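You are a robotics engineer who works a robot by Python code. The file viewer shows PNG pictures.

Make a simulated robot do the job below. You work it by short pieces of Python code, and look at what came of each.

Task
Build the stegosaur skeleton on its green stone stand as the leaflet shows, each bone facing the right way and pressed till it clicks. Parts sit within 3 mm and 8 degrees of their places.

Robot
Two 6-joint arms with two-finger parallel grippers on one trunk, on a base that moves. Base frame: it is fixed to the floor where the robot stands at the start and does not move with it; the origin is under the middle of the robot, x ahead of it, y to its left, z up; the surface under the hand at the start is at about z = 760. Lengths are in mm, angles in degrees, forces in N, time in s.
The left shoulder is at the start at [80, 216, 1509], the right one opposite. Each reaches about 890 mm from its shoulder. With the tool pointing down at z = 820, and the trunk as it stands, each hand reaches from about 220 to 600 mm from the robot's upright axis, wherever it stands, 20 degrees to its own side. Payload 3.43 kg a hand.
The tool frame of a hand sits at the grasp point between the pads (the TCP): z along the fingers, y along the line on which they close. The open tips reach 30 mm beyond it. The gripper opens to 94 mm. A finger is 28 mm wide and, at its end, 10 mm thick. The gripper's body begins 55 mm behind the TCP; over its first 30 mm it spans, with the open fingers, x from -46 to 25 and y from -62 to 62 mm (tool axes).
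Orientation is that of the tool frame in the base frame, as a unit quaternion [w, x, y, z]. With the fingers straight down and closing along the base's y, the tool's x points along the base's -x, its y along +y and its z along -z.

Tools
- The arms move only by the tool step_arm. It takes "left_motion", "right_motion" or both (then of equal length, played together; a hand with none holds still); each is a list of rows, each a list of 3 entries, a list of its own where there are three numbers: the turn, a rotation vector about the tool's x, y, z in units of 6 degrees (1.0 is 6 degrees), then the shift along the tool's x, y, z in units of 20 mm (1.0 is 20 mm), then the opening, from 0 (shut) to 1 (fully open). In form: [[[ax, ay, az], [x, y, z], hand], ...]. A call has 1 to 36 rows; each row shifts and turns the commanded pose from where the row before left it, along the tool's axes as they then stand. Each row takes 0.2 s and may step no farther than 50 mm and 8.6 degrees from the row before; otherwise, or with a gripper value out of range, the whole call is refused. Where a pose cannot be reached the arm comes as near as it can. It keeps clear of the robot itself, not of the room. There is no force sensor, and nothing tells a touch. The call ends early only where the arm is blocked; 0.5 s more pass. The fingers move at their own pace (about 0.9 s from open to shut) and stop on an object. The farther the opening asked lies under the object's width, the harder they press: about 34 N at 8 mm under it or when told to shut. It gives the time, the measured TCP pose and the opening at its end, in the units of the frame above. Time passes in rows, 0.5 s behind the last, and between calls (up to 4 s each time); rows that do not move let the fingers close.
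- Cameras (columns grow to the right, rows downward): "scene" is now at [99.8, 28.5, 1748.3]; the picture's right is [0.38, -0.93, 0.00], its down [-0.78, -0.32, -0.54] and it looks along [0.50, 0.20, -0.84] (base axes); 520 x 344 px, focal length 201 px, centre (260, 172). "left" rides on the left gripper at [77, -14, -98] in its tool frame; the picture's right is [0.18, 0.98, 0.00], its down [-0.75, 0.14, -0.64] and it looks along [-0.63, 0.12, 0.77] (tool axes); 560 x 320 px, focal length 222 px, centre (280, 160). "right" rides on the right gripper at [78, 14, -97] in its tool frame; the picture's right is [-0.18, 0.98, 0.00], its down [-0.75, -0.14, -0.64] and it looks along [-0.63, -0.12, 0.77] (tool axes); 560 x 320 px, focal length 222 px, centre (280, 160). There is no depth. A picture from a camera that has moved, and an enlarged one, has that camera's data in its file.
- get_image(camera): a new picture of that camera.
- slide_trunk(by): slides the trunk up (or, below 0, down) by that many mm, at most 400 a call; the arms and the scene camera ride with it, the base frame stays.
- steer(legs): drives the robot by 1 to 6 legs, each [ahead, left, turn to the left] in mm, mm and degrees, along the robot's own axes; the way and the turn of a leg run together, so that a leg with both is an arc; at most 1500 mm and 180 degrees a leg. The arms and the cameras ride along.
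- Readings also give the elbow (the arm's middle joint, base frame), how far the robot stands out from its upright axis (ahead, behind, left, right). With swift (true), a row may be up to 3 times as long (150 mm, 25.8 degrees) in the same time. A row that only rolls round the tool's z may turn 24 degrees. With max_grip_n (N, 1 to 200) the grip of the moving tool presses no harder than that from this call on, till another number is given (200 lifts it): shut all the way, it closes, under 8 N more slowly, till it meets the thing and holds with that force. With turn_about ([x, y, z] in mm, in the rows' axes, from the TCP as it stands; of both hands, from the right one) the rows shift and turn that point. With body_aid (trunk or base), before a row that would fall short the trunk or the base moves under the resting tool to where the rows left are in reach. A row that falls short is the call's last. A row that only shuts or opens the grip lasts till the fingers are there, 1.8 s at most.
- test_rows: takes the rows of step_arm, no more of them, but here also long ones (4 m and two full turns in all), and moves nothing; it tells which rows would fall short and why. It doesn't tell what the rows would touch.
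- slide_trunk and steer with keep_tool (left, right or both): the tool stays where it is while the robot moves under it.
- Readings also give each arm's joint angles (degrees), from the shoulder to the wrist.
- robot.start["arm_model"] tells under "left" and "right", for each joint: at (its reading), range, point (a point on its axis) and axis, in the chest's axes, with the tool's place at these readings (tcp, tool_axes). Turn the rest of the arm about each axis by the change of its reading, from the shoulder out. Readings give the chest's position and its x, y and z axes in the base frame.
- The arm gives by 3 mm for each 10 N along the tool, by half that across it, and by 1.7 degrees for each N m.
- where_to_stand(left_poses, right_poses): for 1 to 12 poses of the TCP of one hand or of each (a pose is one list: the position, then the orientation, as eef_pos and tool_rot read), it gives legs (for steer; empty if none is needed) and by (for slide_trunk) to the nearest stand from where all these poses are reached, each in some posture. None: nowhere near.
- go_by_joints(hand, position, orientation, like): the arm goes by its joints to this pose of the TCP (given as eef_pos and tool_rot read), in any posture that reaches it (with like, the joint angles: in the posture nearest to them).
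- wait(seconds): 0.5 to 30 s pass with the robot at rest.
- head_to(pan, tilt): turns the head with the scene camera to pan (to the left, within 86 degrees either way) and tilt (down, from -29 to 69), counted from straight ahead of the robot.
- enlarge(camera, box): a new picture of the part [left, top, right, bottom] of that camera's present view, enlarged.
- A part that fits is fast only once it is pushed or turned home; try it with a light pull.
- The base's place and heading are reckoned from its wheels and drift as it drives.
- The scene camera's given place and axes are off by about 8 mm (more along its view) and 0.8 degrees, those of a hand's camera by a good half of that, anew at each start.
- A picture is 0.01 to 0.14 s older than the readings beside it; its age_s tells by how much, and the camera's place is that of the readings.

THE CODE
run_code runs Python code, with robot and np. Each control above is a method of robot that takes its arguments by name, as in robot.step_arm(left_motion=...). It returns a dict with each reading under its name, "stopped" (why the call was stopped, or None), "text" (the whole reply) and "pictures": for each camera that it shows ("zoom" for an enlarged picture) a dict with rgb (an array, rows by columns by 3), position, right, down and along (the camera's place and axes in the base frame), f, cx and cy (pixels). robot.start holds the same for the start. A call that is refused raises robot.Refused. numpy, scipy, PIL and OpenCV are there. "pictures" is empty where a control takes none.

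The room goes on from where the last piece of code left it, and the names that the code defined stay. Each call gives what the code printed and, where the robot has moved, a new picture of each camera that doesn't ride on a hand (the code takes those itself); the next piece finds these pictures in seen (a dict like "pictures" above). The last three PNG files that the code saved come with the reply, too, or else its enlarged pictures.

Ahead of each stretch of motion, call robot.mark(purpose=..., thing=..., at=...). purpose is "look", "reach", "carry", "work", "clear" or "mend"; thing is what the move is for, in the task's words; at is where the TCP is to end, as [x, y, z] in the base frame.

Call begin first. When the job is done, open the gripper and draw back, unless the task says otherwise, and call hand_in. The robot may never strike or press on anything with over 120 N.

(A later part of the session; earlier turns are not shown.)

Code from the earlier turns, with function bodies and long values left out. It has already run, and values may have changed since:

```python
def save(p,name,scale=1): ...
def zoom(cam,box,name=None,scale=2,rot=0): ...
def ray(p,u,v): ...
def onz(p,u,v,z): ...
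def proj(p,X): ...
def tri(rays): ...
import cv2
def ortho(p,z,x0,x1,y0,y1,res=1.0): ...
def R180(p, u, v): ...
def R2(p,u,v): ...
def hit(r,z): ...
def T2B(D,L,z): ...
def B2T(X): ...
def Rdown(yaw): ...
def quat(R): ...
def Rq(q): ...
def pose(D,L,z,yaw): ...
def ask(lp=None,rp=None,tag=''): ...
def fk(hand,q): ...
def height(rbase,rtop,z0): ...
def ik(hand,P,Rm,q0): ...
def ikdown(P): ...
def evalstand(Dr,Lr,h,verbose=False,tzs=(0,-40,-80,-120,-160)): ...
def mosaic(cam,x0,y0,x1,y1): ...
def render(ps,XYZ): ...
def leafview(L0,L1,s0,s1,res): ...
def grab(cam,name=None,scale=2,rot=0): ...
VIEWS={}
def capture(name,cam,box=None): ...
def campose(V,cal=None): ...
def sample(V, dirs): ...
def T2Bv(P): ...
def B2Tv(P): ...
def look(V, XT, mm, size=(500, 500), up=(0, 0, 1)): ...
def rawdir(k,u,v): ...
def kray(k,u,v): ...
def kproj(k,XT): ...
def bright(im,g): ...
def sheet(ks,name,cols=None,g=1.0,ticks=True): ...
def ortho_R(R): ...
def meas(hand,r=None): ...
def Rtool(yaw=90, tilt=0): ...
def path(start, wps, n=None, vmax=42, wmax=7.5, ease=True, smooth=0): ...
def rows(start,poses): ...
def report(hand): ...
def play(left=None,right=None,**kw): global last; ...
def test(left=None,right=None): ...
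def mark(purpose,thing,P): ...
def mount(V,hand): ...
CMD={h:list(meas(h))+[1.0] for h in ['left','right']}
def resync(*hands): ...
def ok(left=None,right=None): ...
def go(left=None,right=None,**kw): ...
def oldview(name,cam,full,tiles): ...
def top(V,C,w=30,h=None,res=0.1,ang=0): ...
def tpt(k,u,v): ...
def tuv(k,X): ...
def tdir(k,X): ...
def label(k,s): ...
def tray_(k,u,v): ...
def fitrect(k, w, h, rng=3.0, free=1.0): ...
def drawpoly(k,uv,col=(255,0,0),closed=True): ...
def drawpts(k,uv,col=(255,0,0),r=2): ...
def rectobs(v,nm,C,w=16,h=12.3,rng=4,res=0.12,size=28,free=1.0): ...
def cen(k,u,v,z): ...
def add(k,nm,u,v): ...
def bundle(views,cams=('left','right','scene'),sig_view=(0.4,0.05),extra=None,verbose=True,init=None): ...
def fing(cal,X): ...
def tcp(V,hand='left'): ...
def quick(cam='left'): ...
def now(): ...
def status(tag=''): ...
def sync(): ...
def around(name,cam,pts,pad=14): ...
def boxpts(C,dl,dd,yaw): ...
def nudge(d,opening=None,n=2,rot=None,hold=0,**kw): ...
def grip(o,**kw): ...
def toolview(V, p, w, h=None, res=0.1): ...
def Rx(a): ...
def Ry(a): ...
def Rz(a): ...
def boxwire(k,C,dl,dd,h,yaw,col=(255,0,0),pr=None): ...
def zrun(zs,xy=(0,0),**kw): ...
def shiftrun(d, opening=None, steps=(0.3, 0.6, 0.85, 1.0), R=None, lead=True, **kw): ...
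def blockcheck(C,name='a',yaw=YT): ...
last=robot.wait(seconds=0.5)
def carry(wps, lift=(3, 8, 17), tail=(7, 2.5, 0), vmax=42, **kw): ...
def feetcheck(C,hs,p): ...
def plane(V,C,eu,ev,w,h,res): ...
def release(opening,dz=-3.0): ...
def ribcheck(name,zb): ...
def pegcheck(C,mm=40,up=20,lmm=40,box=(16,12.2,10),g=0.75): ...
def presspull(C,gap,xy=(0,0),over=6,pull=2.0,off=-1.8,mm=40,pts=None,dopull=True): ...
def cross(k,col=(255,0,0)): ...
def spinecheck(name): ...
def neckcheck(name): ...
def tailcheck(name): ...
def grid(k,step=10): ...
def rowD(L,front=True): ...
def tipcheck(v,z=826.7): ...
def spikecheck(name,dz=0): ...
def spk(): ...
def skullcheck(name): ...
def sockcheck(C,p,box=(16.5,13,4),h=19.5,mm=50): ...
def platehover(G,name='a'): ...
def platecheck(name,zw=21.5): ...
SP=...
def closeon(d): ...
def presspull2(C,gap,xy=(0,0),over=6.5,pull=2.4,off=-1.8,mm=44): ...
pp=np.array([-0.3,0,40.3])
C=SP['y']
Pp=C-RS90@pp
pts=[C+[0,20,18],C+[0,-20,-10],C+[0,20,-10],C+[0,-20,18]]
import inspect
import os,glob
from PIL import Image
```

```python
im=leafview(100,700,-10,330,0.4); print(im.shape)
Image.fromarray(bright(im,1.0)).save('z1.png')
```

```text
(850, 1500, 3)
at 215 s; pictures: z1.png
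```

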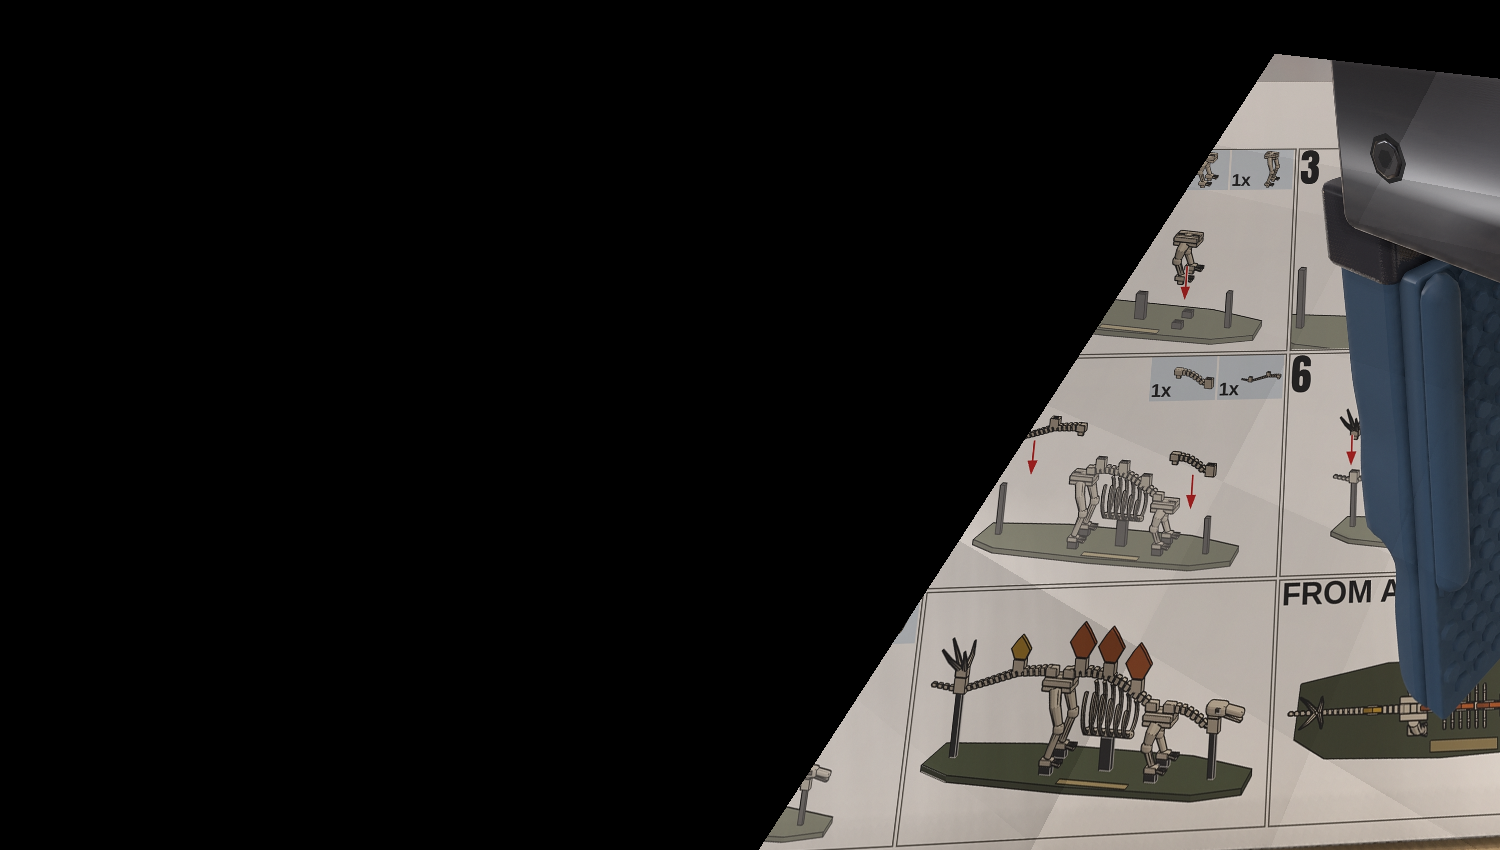

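```python
im=leafview(190,340,5,90,0.1); print(im.shape)
Image.fromarray(bright(im,1.2)).save('z1.png')
capture('RF','right',[120,10,470,200])
sheet([look('RF',(564,-400,870),460,(1500,700))],'z2.png')
```

```text
(850, 1500, 3)
at 215 s; pictures: z1.png, z2.png
```

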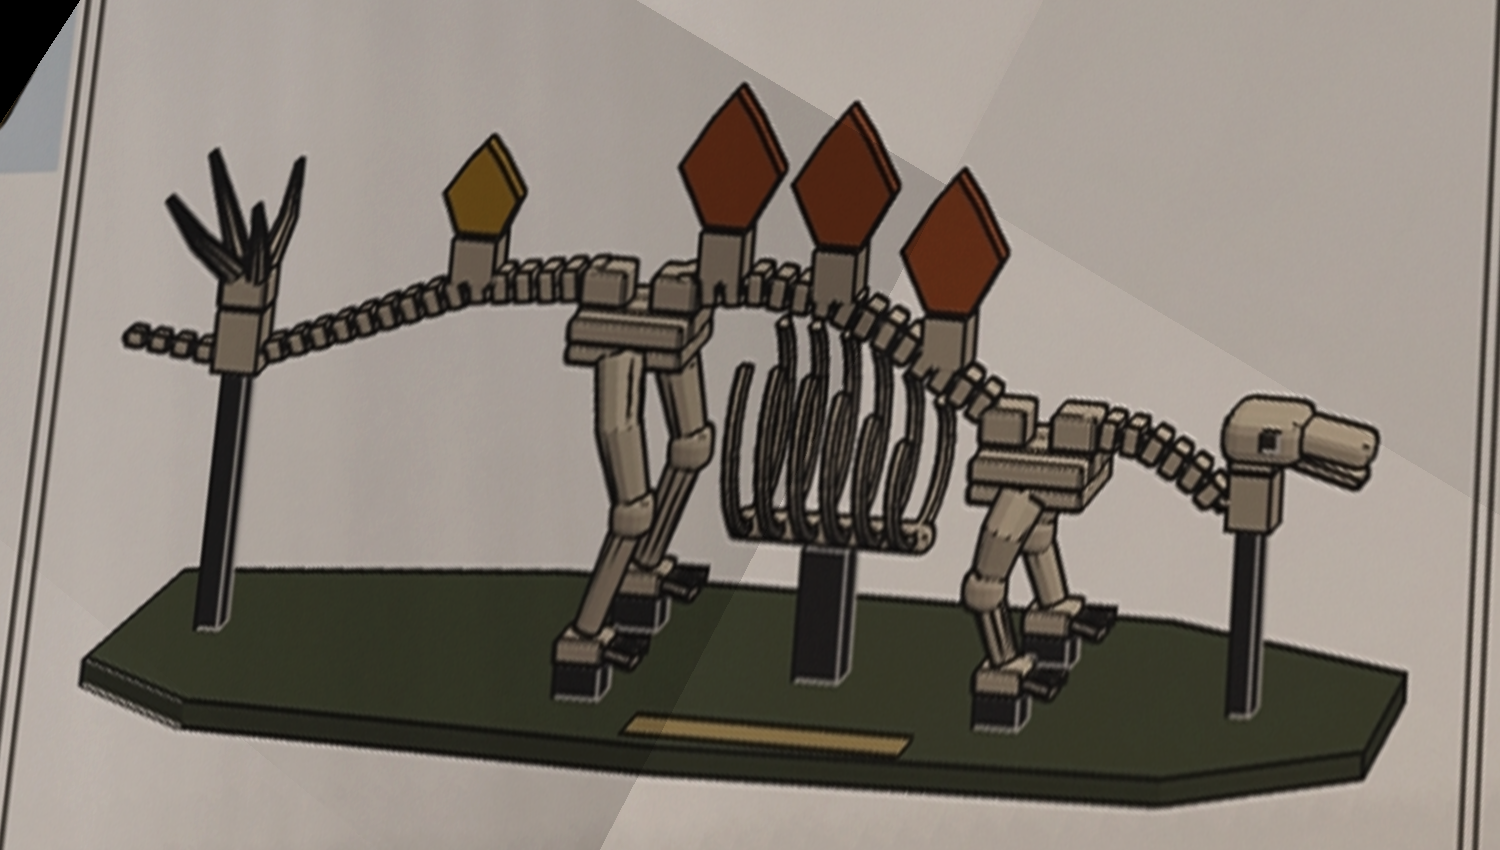

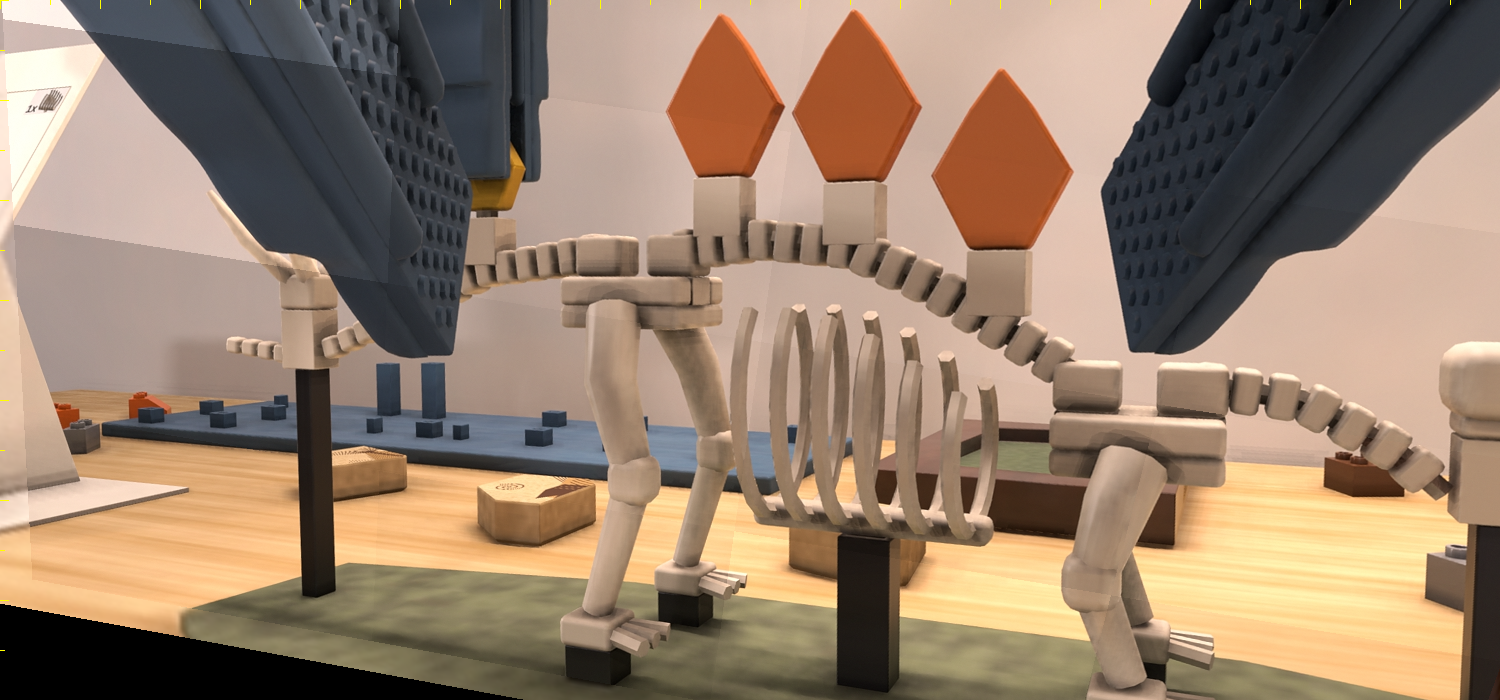

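```python
capture('LH2','left',[235,60,325,190])
ks=[label(cross(toolview(n,(0,0,40.3+g),26,36,0.06)),n) for n,g in (('LH',1.4),('a',11.6),('LH2',2.4))]
sheet(ks,'z1.png')
def samepose(n,ref='c2'):
    V=dict(VIEWS[n]); W=VIEWS[ref]
    V['o']=W['o']; V['R']=W['R']; V['name']=W['name']; V['read']=W['read']; return V
sheet([label(look(samepose(n),C+[0,0,3],30,(500,500)),n) for n in ('c','b','c2')],'z2.png')
```

```text
at 215 s; pictures: z1.png, z2.png
```

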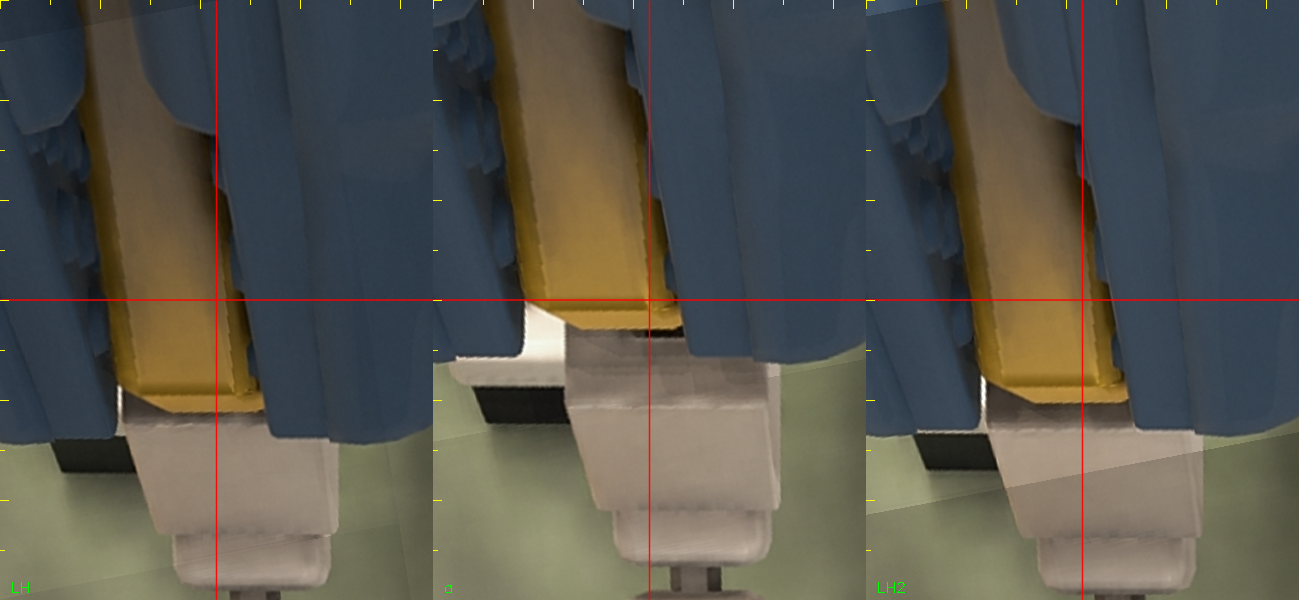

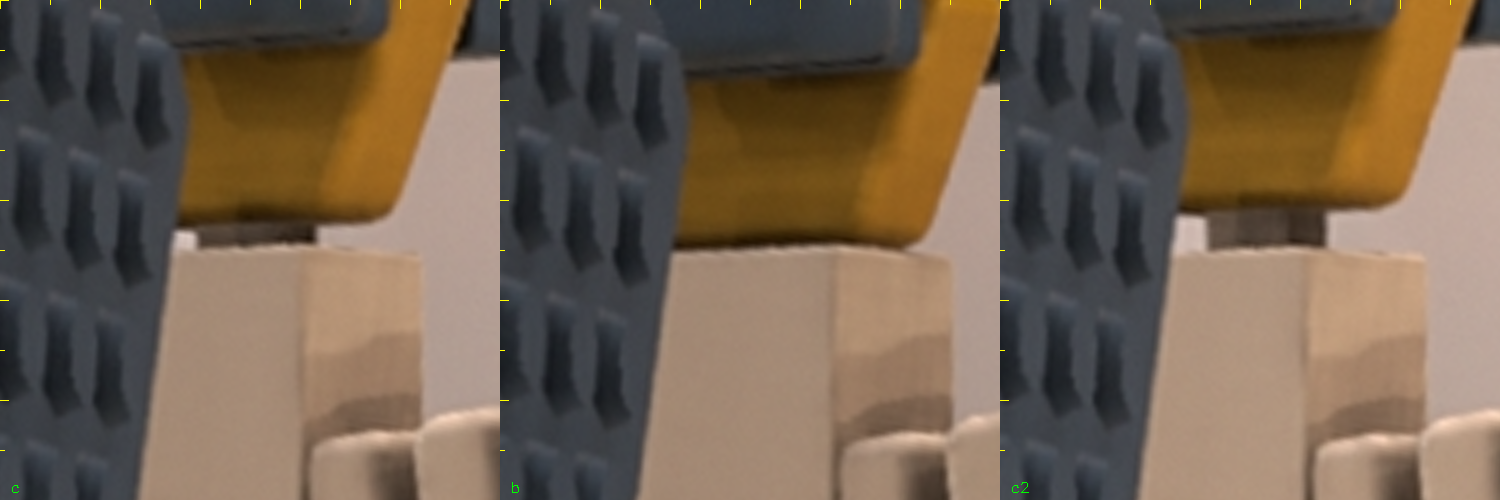

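```python
def g_(n): return cv2.cvtColor(np.ascontiguousarray(VIEWS[n]['full']['rgb']).astype(np.uint8),cv2.COLOR_RGB2GRAY).astype(np.float32)
def uv_(n,X):
    V=VIEWS[n]; o,R=campose(V); c=(T2Bv(np.array(X,float))-o)@R; f=V['full']; return np.array([f['cx']+f['f']*c[0]/c[2],f['cy']+f['f']*c[1]/c[2]]),c[2]
def shift_(n1,n2,X,h=12):
    (u,v),dist=uv_(n2,X); u,v=int(u),int(v); A=g_(n1)[v-h:v+h,u-h:u+h]; B=g_(n2)[v-h:v+h,u-h:u+h]
    W=np.eye(2,3,dtype=np.float32)
    try:
        cc,W=cv2.findTransformECC(B,A,W,cv2.MOTION_TRANSLATION,(3,100,1e-6),None,3)
        return np.round(W[:,2]*dist/222,2),round(cc,3),(u,v)
    except Exception as e: return None
for nm,X in dict(postfoot=(561,-210,780),posttop=(561,-210,865),hindfoot=(545,-355,790),hip=(564,-360,885),plate1=(564,-390,945),plate3=(566,-475,920),ribpost=(565,-440,790),shoulder=(566,-520,850),tailroot=(563,-325,897)).items():
    print(nm,'b-c2',shift_('b','c2',X),'c-c2',shift_('c','c2',X))
print(campose(VIEWS['c2'])[0],B2Tv(campose(VIEWS['c2'])[0]))
Image.fromarray(np.vstack([VIEWS[n]['full']['rgb'] for n in ('b','c2')]).astype(np.uint8)).resize((1120,1280)).save('z1.png')
```

```text
postfoot b-c2 (array([-1.65,  0.71]), 0.975, (399, 26)) c-c2 (array([0.17, 0.13]), 0.996, (399, 26))
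posttop b-c2 (array([-1.73,  0.25]), 0.977, (401, 82)) c-c2 (array([0.25, 0.14]), 0.98, (401, 82))
hindfoot b-c2 (array([-1.35,  0.41]), 0.881, (324, 31)) c-c2 (array([0.38, 0.11]), 0.939, (324, 31))
hip b-c2 (array([-1.71,  0.18]), 0.962, (321, 107)) c-c2 (array([0.42, 0.22]), 0.929, (321, 107))
plate1 b-c2 (array([-1.76, -0.19]), 0.954, (308, 151)) c-c2 (array([ 0.39, -0.01]), 0.945, (308, 151))
plate3 b-c2 (array([-1.57,  0.03]), 0.914, (248, 145)) c-c2 (array([0.41, 0.3 ]), 0.865, (248, 145))
ribpost b-c2 (array([-1.33,  0.42]), 0.993, (257, 39)) c-c2 (array([ 0.28, -0.17]), 0.991, (257, 39))
shoulder b-c2 (array([-1.17,  0.18]), 0.983, (202, 95)) c-c2 (array([0.34, 0.21]), 0.932, (202, 95))
tailroot b-c2 (array([-2.  ,  0.03]), 0.82, (343, 112)) c-c2 (array([ 0.13, -0.04]), 0.976, (343, 112))
[ 537.2  -262.96  890.94] [ 275.42 -530.92  890.94]
at 215 s; pictures: z1.png
```

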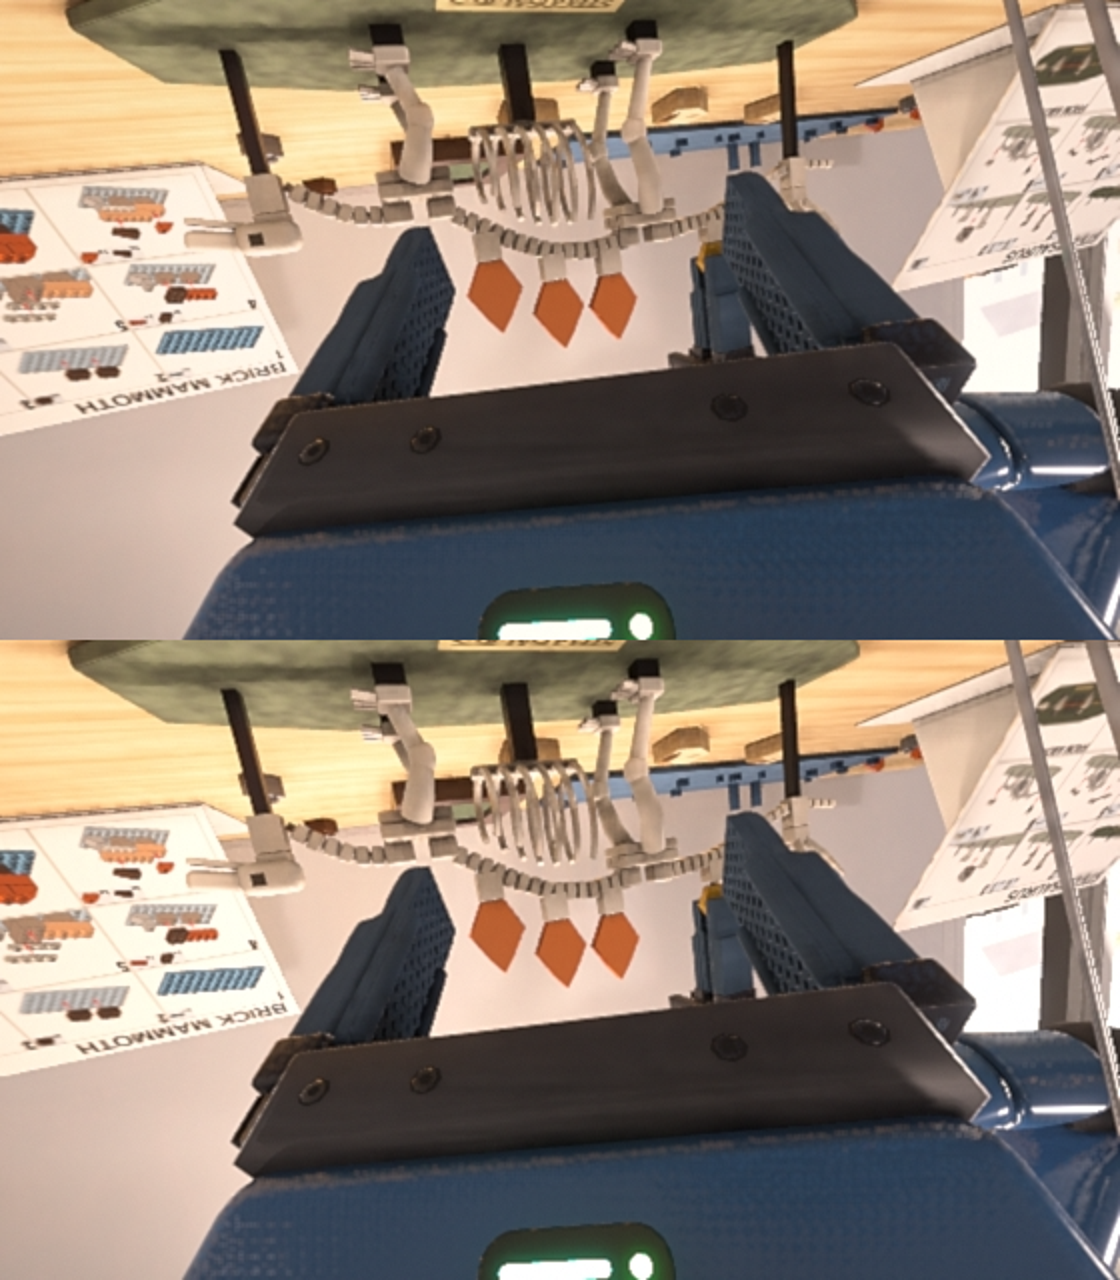

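```python
mark('mend','yellow plate',Pp+[0,0,22]); zrun([6,14,19],xy=(-0.1,-0.3))
sockcheck(C,pp,box=(15,8,0.01),h=17)
around('b','right',[C+[0,22,40],C+[0,-22,-15]],pad=4)
g=CMD['left'][0][2]-954.3
sheet([label(cross(toolview('a',(0,0,40.3+g),30,42,0.06)),'a'),look('b',C+[0,0,12],50,(800,700))],'z1.png')
```

```text
left meas [ 563.66 -302.27  973.1 ] err [ 0.37 -1.77 -2.1 ] rot err [ 0.26  0.   -0.06] w 6.9 q [-24.1, -21.4, 0.0, 126.3, -0.1, -105.1, -15.4] elbow [ 472.7     4.01 1135.8 ] trunk [-815.0, 25.0]
 tcp [ 563.78 -301.94  975.26] minus cmd [ 0.49 -1.44  0.06] rot [ 0.29 -0.08  0.06] w 6.9
root minus socket [ 1.04 -1.43 25.16]
at 216 s; pictures: scene, z1.png
```

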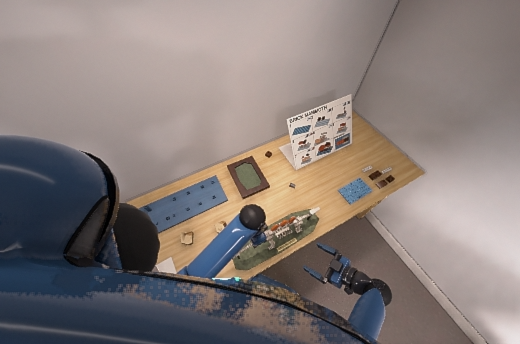

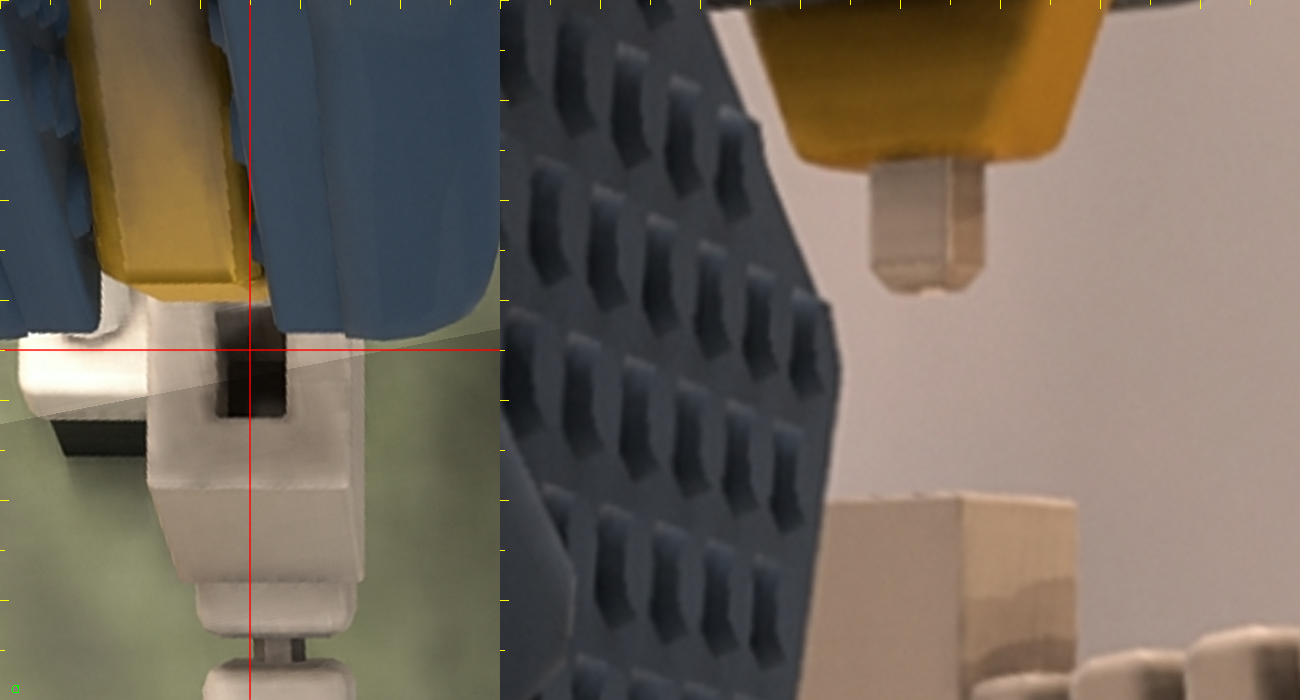

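```python
mark('mend','yellow plate',Pp)
zrun([-6,-11],xy=(0.2,0.6))
capture('a','left',[235,60,325,190]); around('b','right',[C+[0,22,30],C+[0,-22,-15]],pad=4)
g=CMD['left'][0][2]-954.3
sheet([label(cross(toolview('a',(0,0,40.3+g),30,42,0.06)),'a'),look('b',C+[0,0,7],50,(800,700))],'z1.png')
```

```text
left meas [ 564.05 -299.56  963.4 ] err [ 0.55  0.34 -0.8 ] rot err [ 0.36  0.06 -0.06] w 6.9 q [-24.0, -21.8, 0.0, 124.7, -0.1, -103.1, -15.5] elbow [ 472.37    6.75 1135.3 ] trunk [-815.0, 25.0]
 tcp [ 564.39 -299.96  963.69] minus cmd [ 0.89 -0.06 -0.51] rot [ 0.34 -0.04  0.08] w 6.9
at 216 s; pictures: scene, z1.png
```

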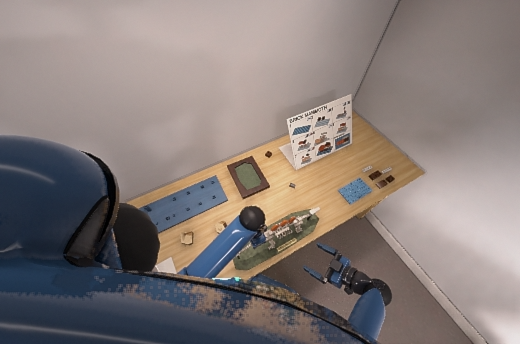

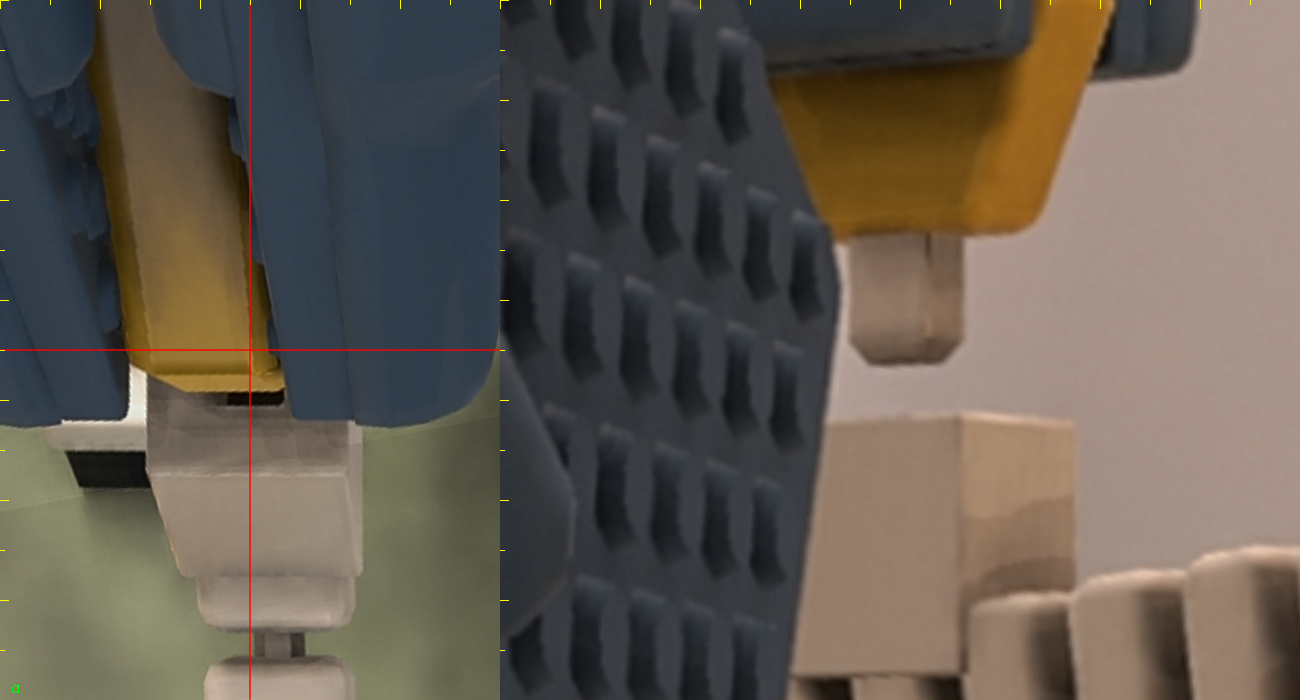

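```python
mark('mend','yellow plate',Pp)
z0=CMD['left'][0][2]; d=z0-943.5; zs=list(-np.linspace(0,d,8)[1:]); zs+= [zs[-1]]*2
zrun(zs,xy=(0.4,-0.5))
around('b3','right',pts,pad=4); capture('a3','left',[235,60,325,190])
sheet([label(look('b3',C+[0,0,3],30,(600,600)),'pressed'),label(cross(toolview('a3',(0,0,40.3),26,36,0.06)),'a3')],'z1.png')
```

```text
left meas [ 562.85 -300.17  952.8 ] err [-1.04  0.23  9.3 ] rot err [ 0.05 -0.1  -0.06] w 6.9 q [-23.5, -21.8, 0.0, 122.5, 0.0, -100.9, -16.0] elbow [ 470.67    3.28 1133.8 ] trunk [-815.0, 25.0]
 tcp [ 564.12 -300.73  952.18] minus cmd [ 0.22 -0.33  8.68] rot [ 0.05 -0.06 -0.02] w 6.9
at 218 s; pictures: scene, z1.png
```

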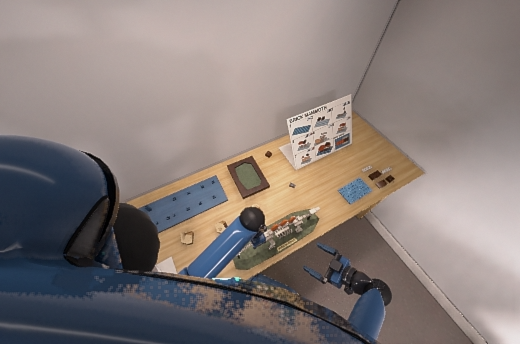

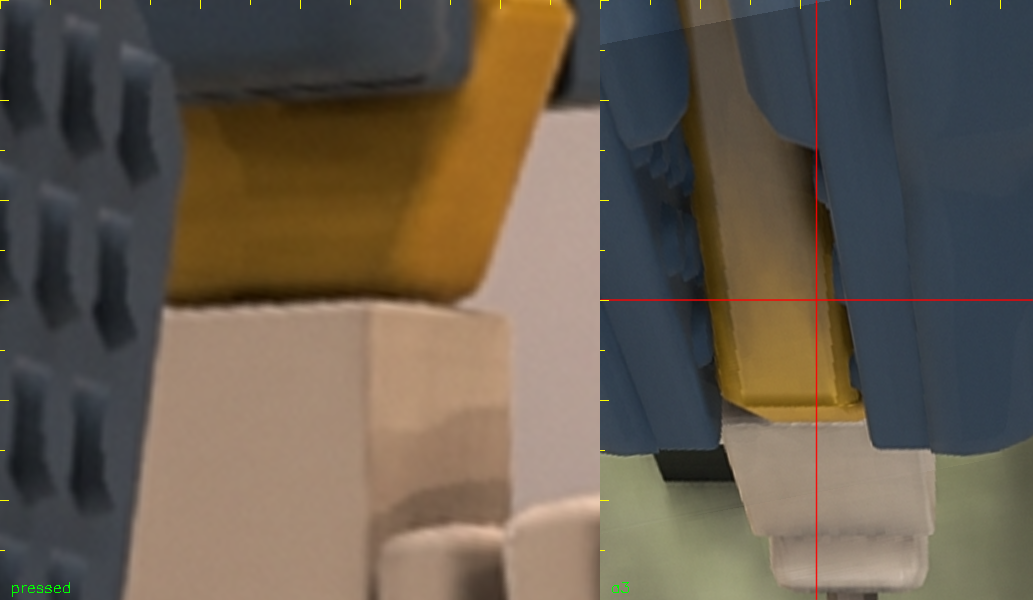

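```python
mark('work','yellow plate',Pp)
d=955.3-CMD['left'][0][2]; zrun([d*0.35,d*0.65,d*0.88,d])
around('c3','right',pts,pad=4); capture('a4','left',[235,60,325,190])
sheet([label(look('b3',C+[0,0,3],30,(600,600)),'pressed'),label(look('c3',C+[0,0,3],30,(600,600)),'pulled'),label(cross(toolview('a4',(0,0,40.3),26,36,0.06)),'a4')],'z1.png')
```

```text
left meas [ 563.13 -300.13  953.  ] err [-0.76  0.27 -2.3 ] rot err [0.05 0.15 0.04] w 6.9 q [-23.7, -22.1, 0.0, 122.9, 0.1, -101.0, -15.8] elbow [ 472.96    4.69 1134.2 ] trunk [-815.0, 25.0]
 tcp [ 562.85 -299.87  951.87] minus cmd [-1.05  0.53 -3.43] rot [ 0.1   0.08 -0.  ] w 6.9
at 219 s; pictures: scene, z1.png
```

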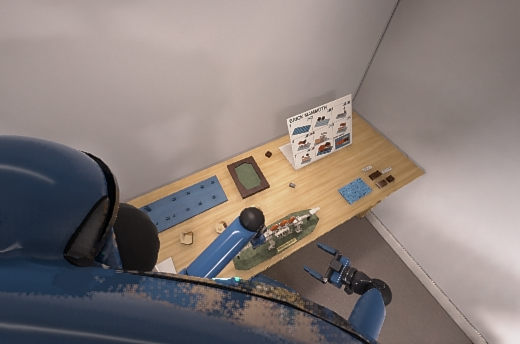

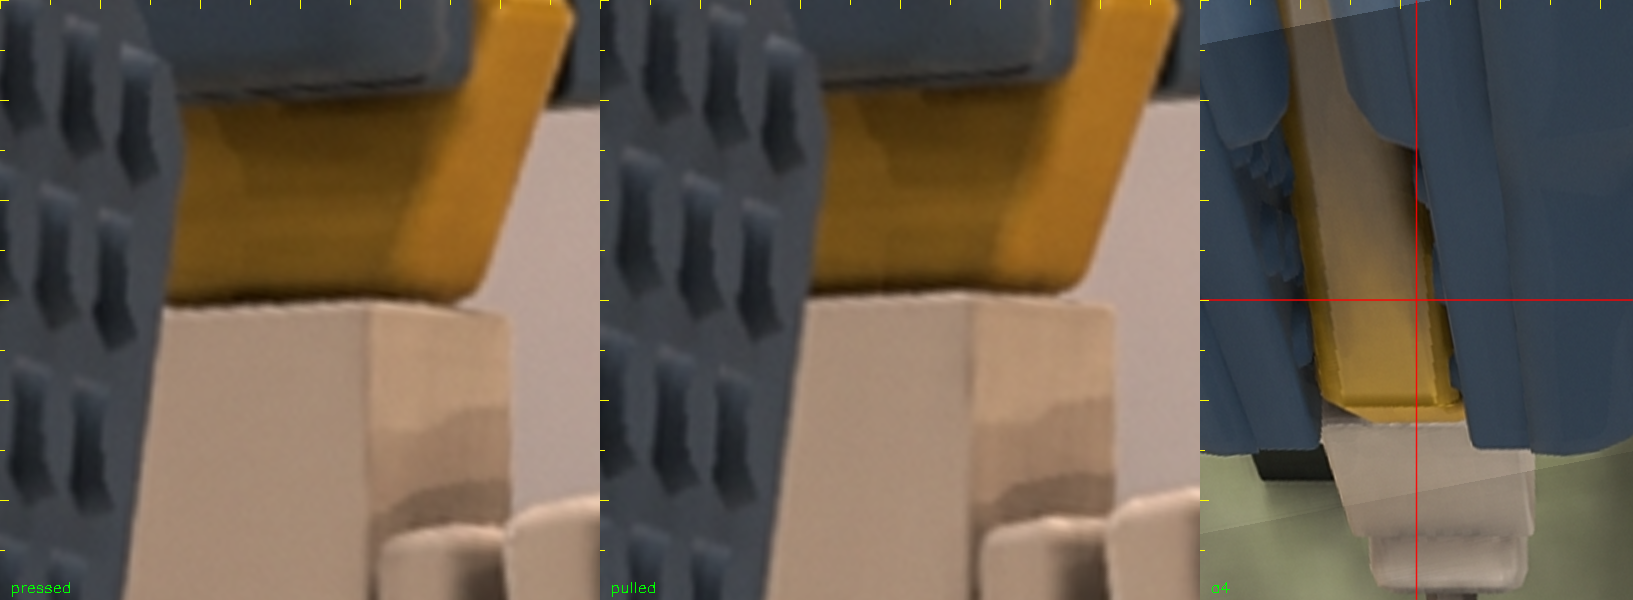

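```python
zrun([0.5,1.0])
around('c4','right',pts,pad=4); capture('a5','left',[235,60,325,190])
sheet([label(look('c3',C+[0,0,3],30,(600,600)),'pull 1'),label(look('c4',C+[0,0,3],30,(600,600)),'pull 2'),label(cross(toolview('a5',(0,0,40.3),26,36,0.06)),'a5')],'z1.png')
```

```text
left meas [ 562.81 -300.39  953.1 ] err [-1.08  0.01 -3.2 ] rot err [0.2  0.11 0.04] w 6.9 q [-23.9, -21.9, 0.0, 122.8, 0.0, -101.1, -15.5] elbow [ 472.96    4.69 1134.2 ] trunk [-815.0, 25.0]
 tcp [ 563.16 -300.91  952.12] minus cmd [-0.74 -0.51 -4.18] rot [ 0.22  0.05 -0.06] w 6.9
at 220 s; pictures: scene, z1.png
```

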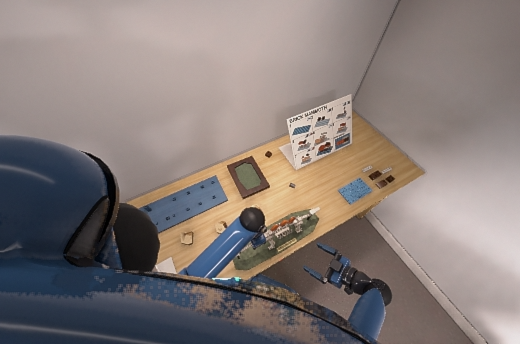

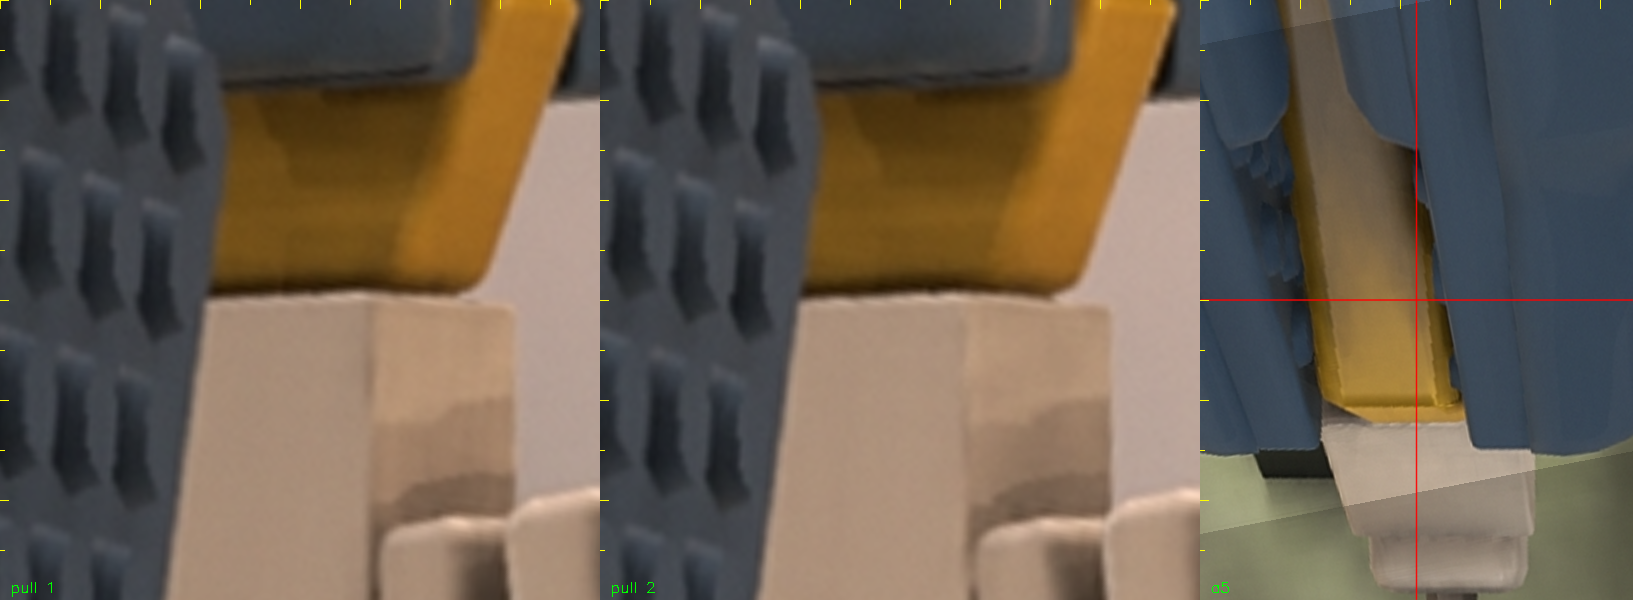

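```python
P,R,o=CMD['left']; E=np.array([720,-285,990.])
P0=P+[0,0,-2.3]
pl=[[P0,R,0],[P0,R,0.3]]
up=[[P0+[0,0,z],R,0.3] for z in (8,22,36)]
back=path(up[-1],[(np.array([P0[0]+25,P0[1]+2,996.]),R,0.45),(E,R,1.0)],vmax=40)
print(ok(left=pl+up+back),len(back))
mark('clear','yellow plate',E)
go(left=pl); status()
if last['left_gripper_width']>20:
    go(left=up+back); status()
capture('RF','right',[60,0,470,200])
sheet([look('RF',(564,-410,870),560,(1600,720))],'z1.png')
```

```text
True 5
left meas [ 563.86 -301.67  952.4 ] err [-0.03 -1.27 -1.6 ] rot err [ 0.31  0.16 -0.06] w 27.9 q [-23.7, -21.7, 0.0, 122.7, 0.0, -101.2, -15.8] elbow [ 473.17    3.29 1132.7 ] trunk [-815.0, 25.0]
 tcp [ 565.06 -299.62  953.6 ] minus cmd [ 1.17  0.78 -0.4 ] rot [ 0.3   0.12 -0.02] w 27.9
left meas [ 717.76 -285.67  990.1 ] err [-2.24 -0.67  0.1 ] rot err [ 0.    0.   -0.06] w 93.5 q [7.9, -9.0, 0.0, 119.1, 0.0, -110.2, -47.4] elbow [ 486.78  -79.68 1117.8 ] trunk [-815.0, 25.0]
 tcp [ 718.5  -285.09  989.26] minus cmd [-1.5  -0.09 -0.74] rot [0.11 0.06 0.01] w 93.5
at 223 s; pictures: scene, z1.png
```

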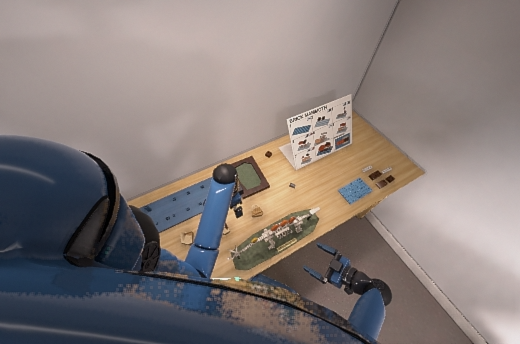

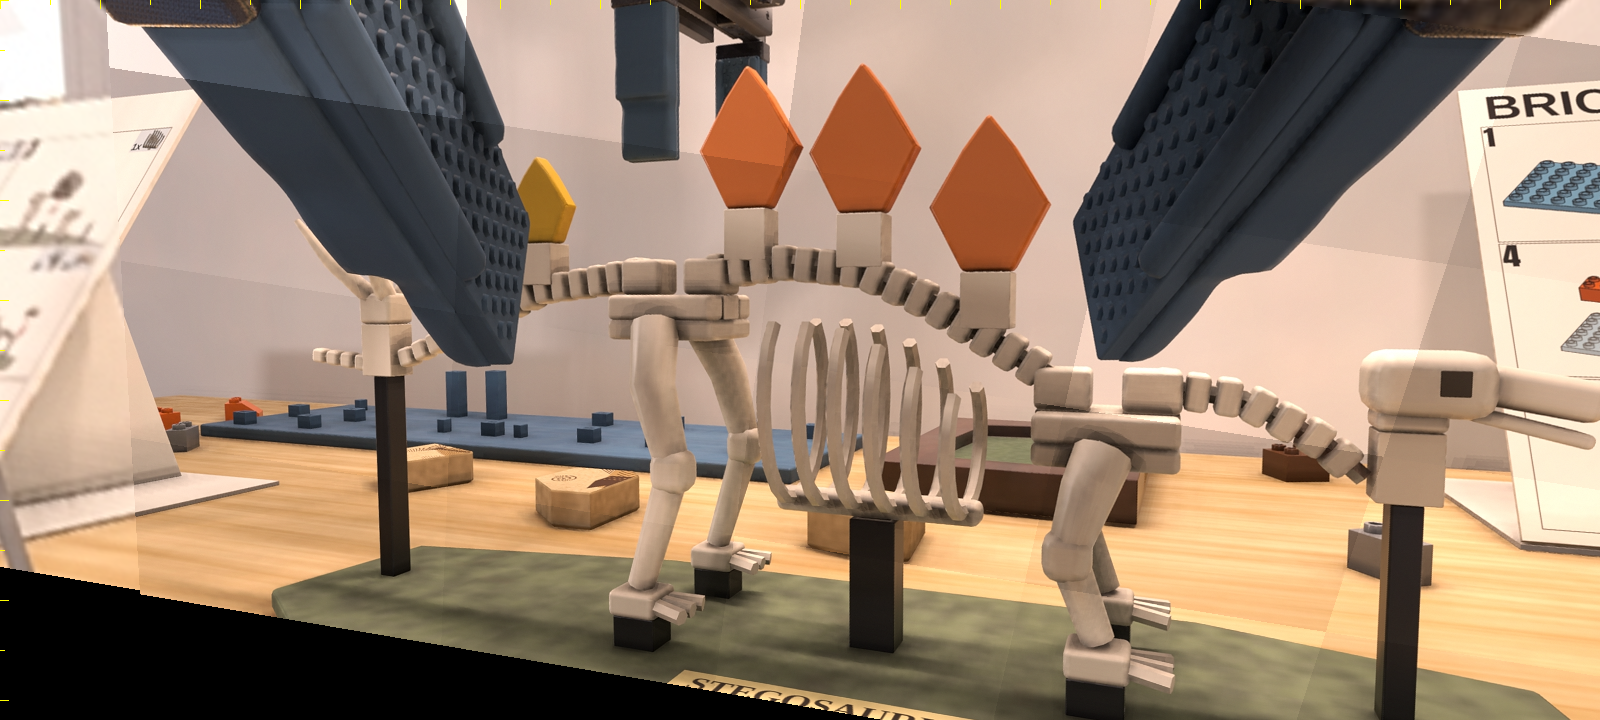

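```python
J=dict(yellow=C,spikes=(561,-210,880),hip=(564,-358,893),pl1=SP['sp1'],pl2=SP['sp2'],pl3=SP['sp3'],shoulder=(566,-520,858),skull=(567,-600,850),ribs=(565,-440,812),hindfeet=(564,-358,785),frontfeet=(566,-520,785))
ks=[label(look('RF',np.array(X,float),70,(400,320)),n) for n,X in J.items()]
sheet(ks,'z1.png',cols=4)
capture('SF','scene',[215,195,335,280])
sheet([look('SF',(564,-405,850),600,(1300,750))],'z2.png')
capture('LF','left',[0,0,560,235])
Image.fromarray(VIEWS['LF']['full']['rgb'].astype(np.uint8)).resize((1120,640)).save('z3.png')
```

```text
at 223 s; pictures: z1.png, z2.png, z3.png
```

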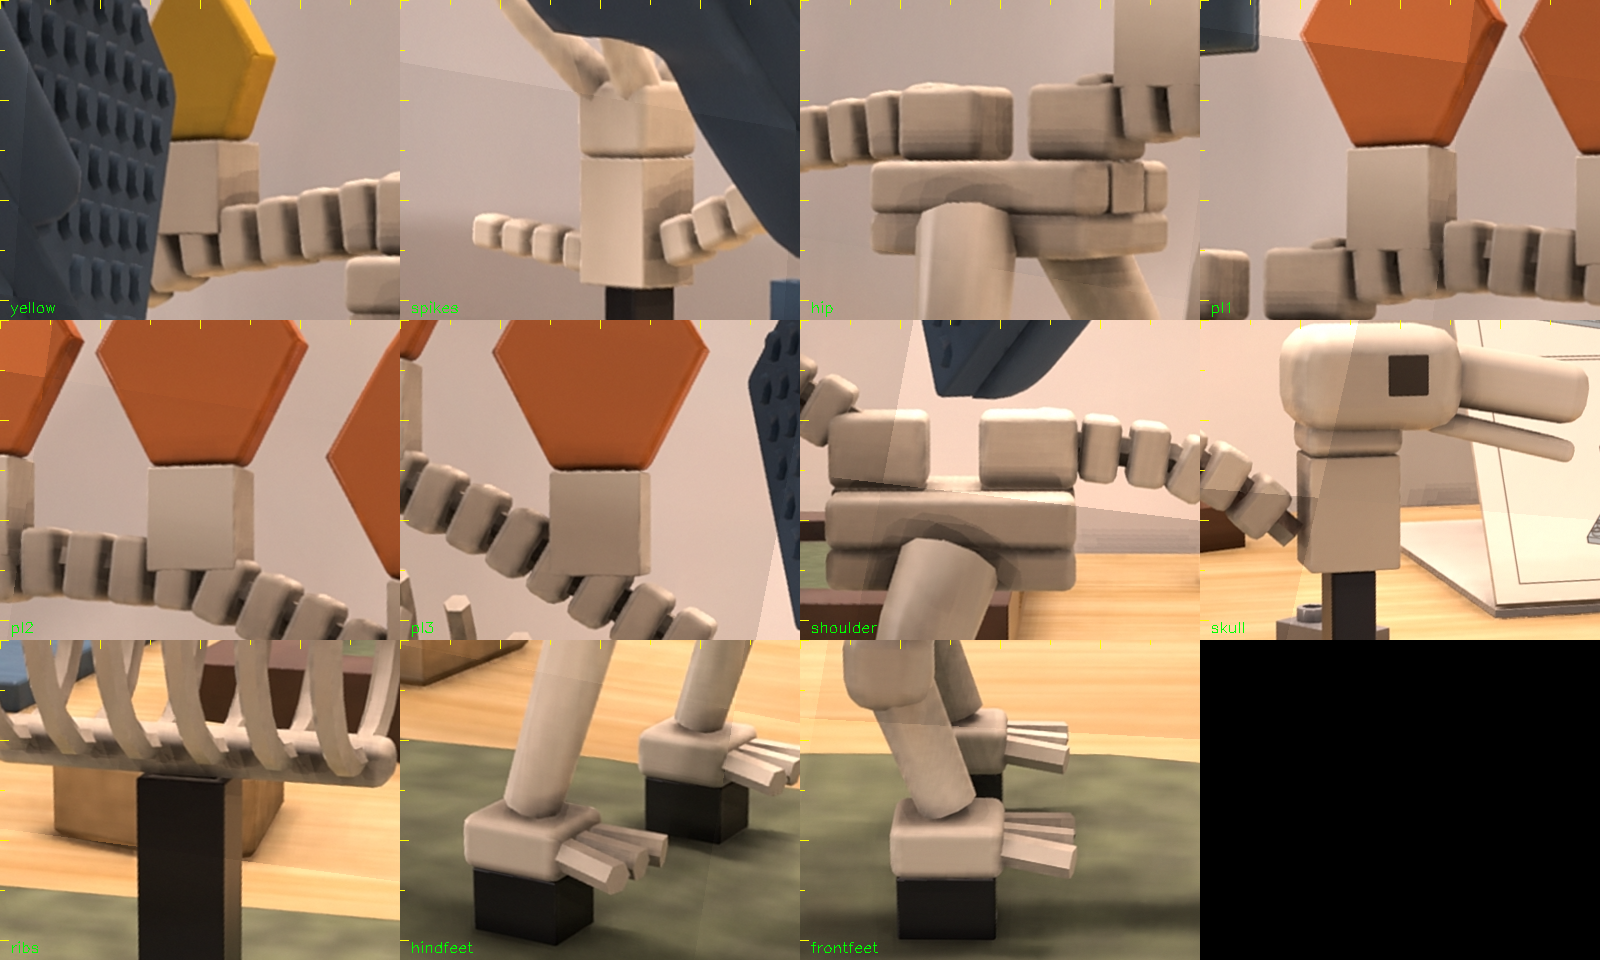

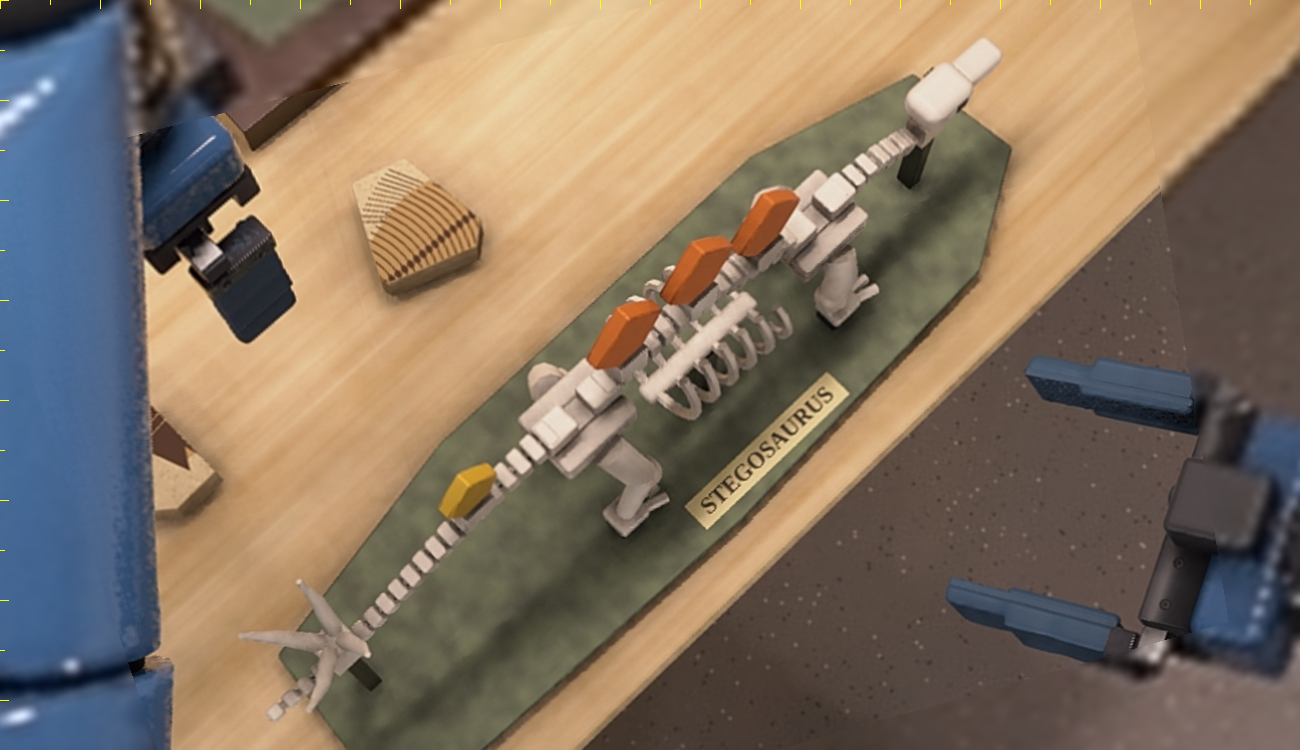

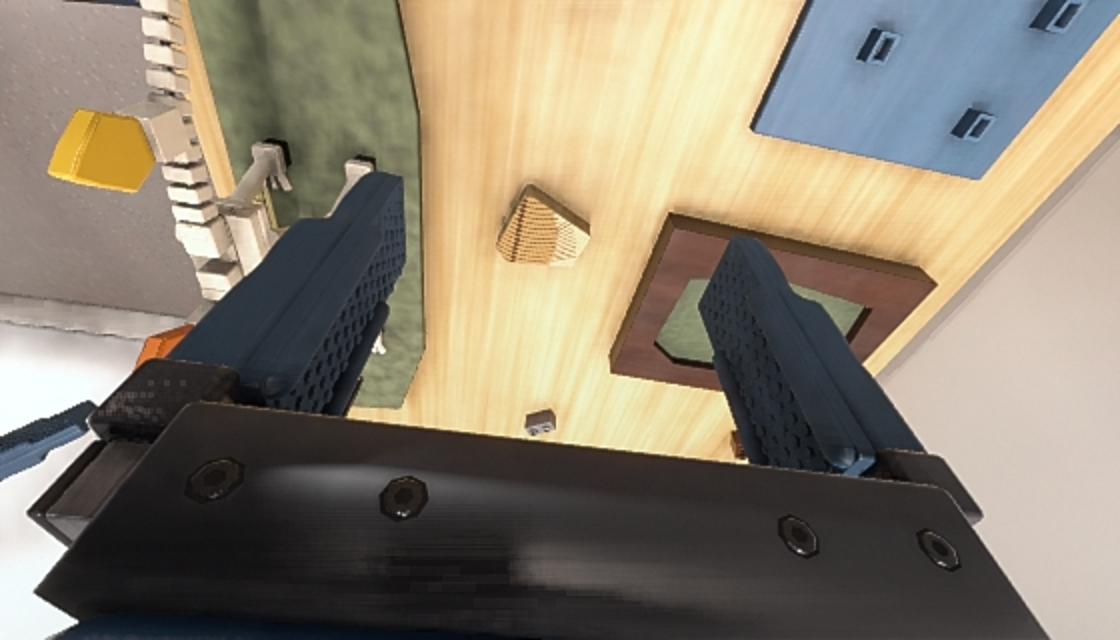

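Request:
hand_in()

```text
Handed in.
```

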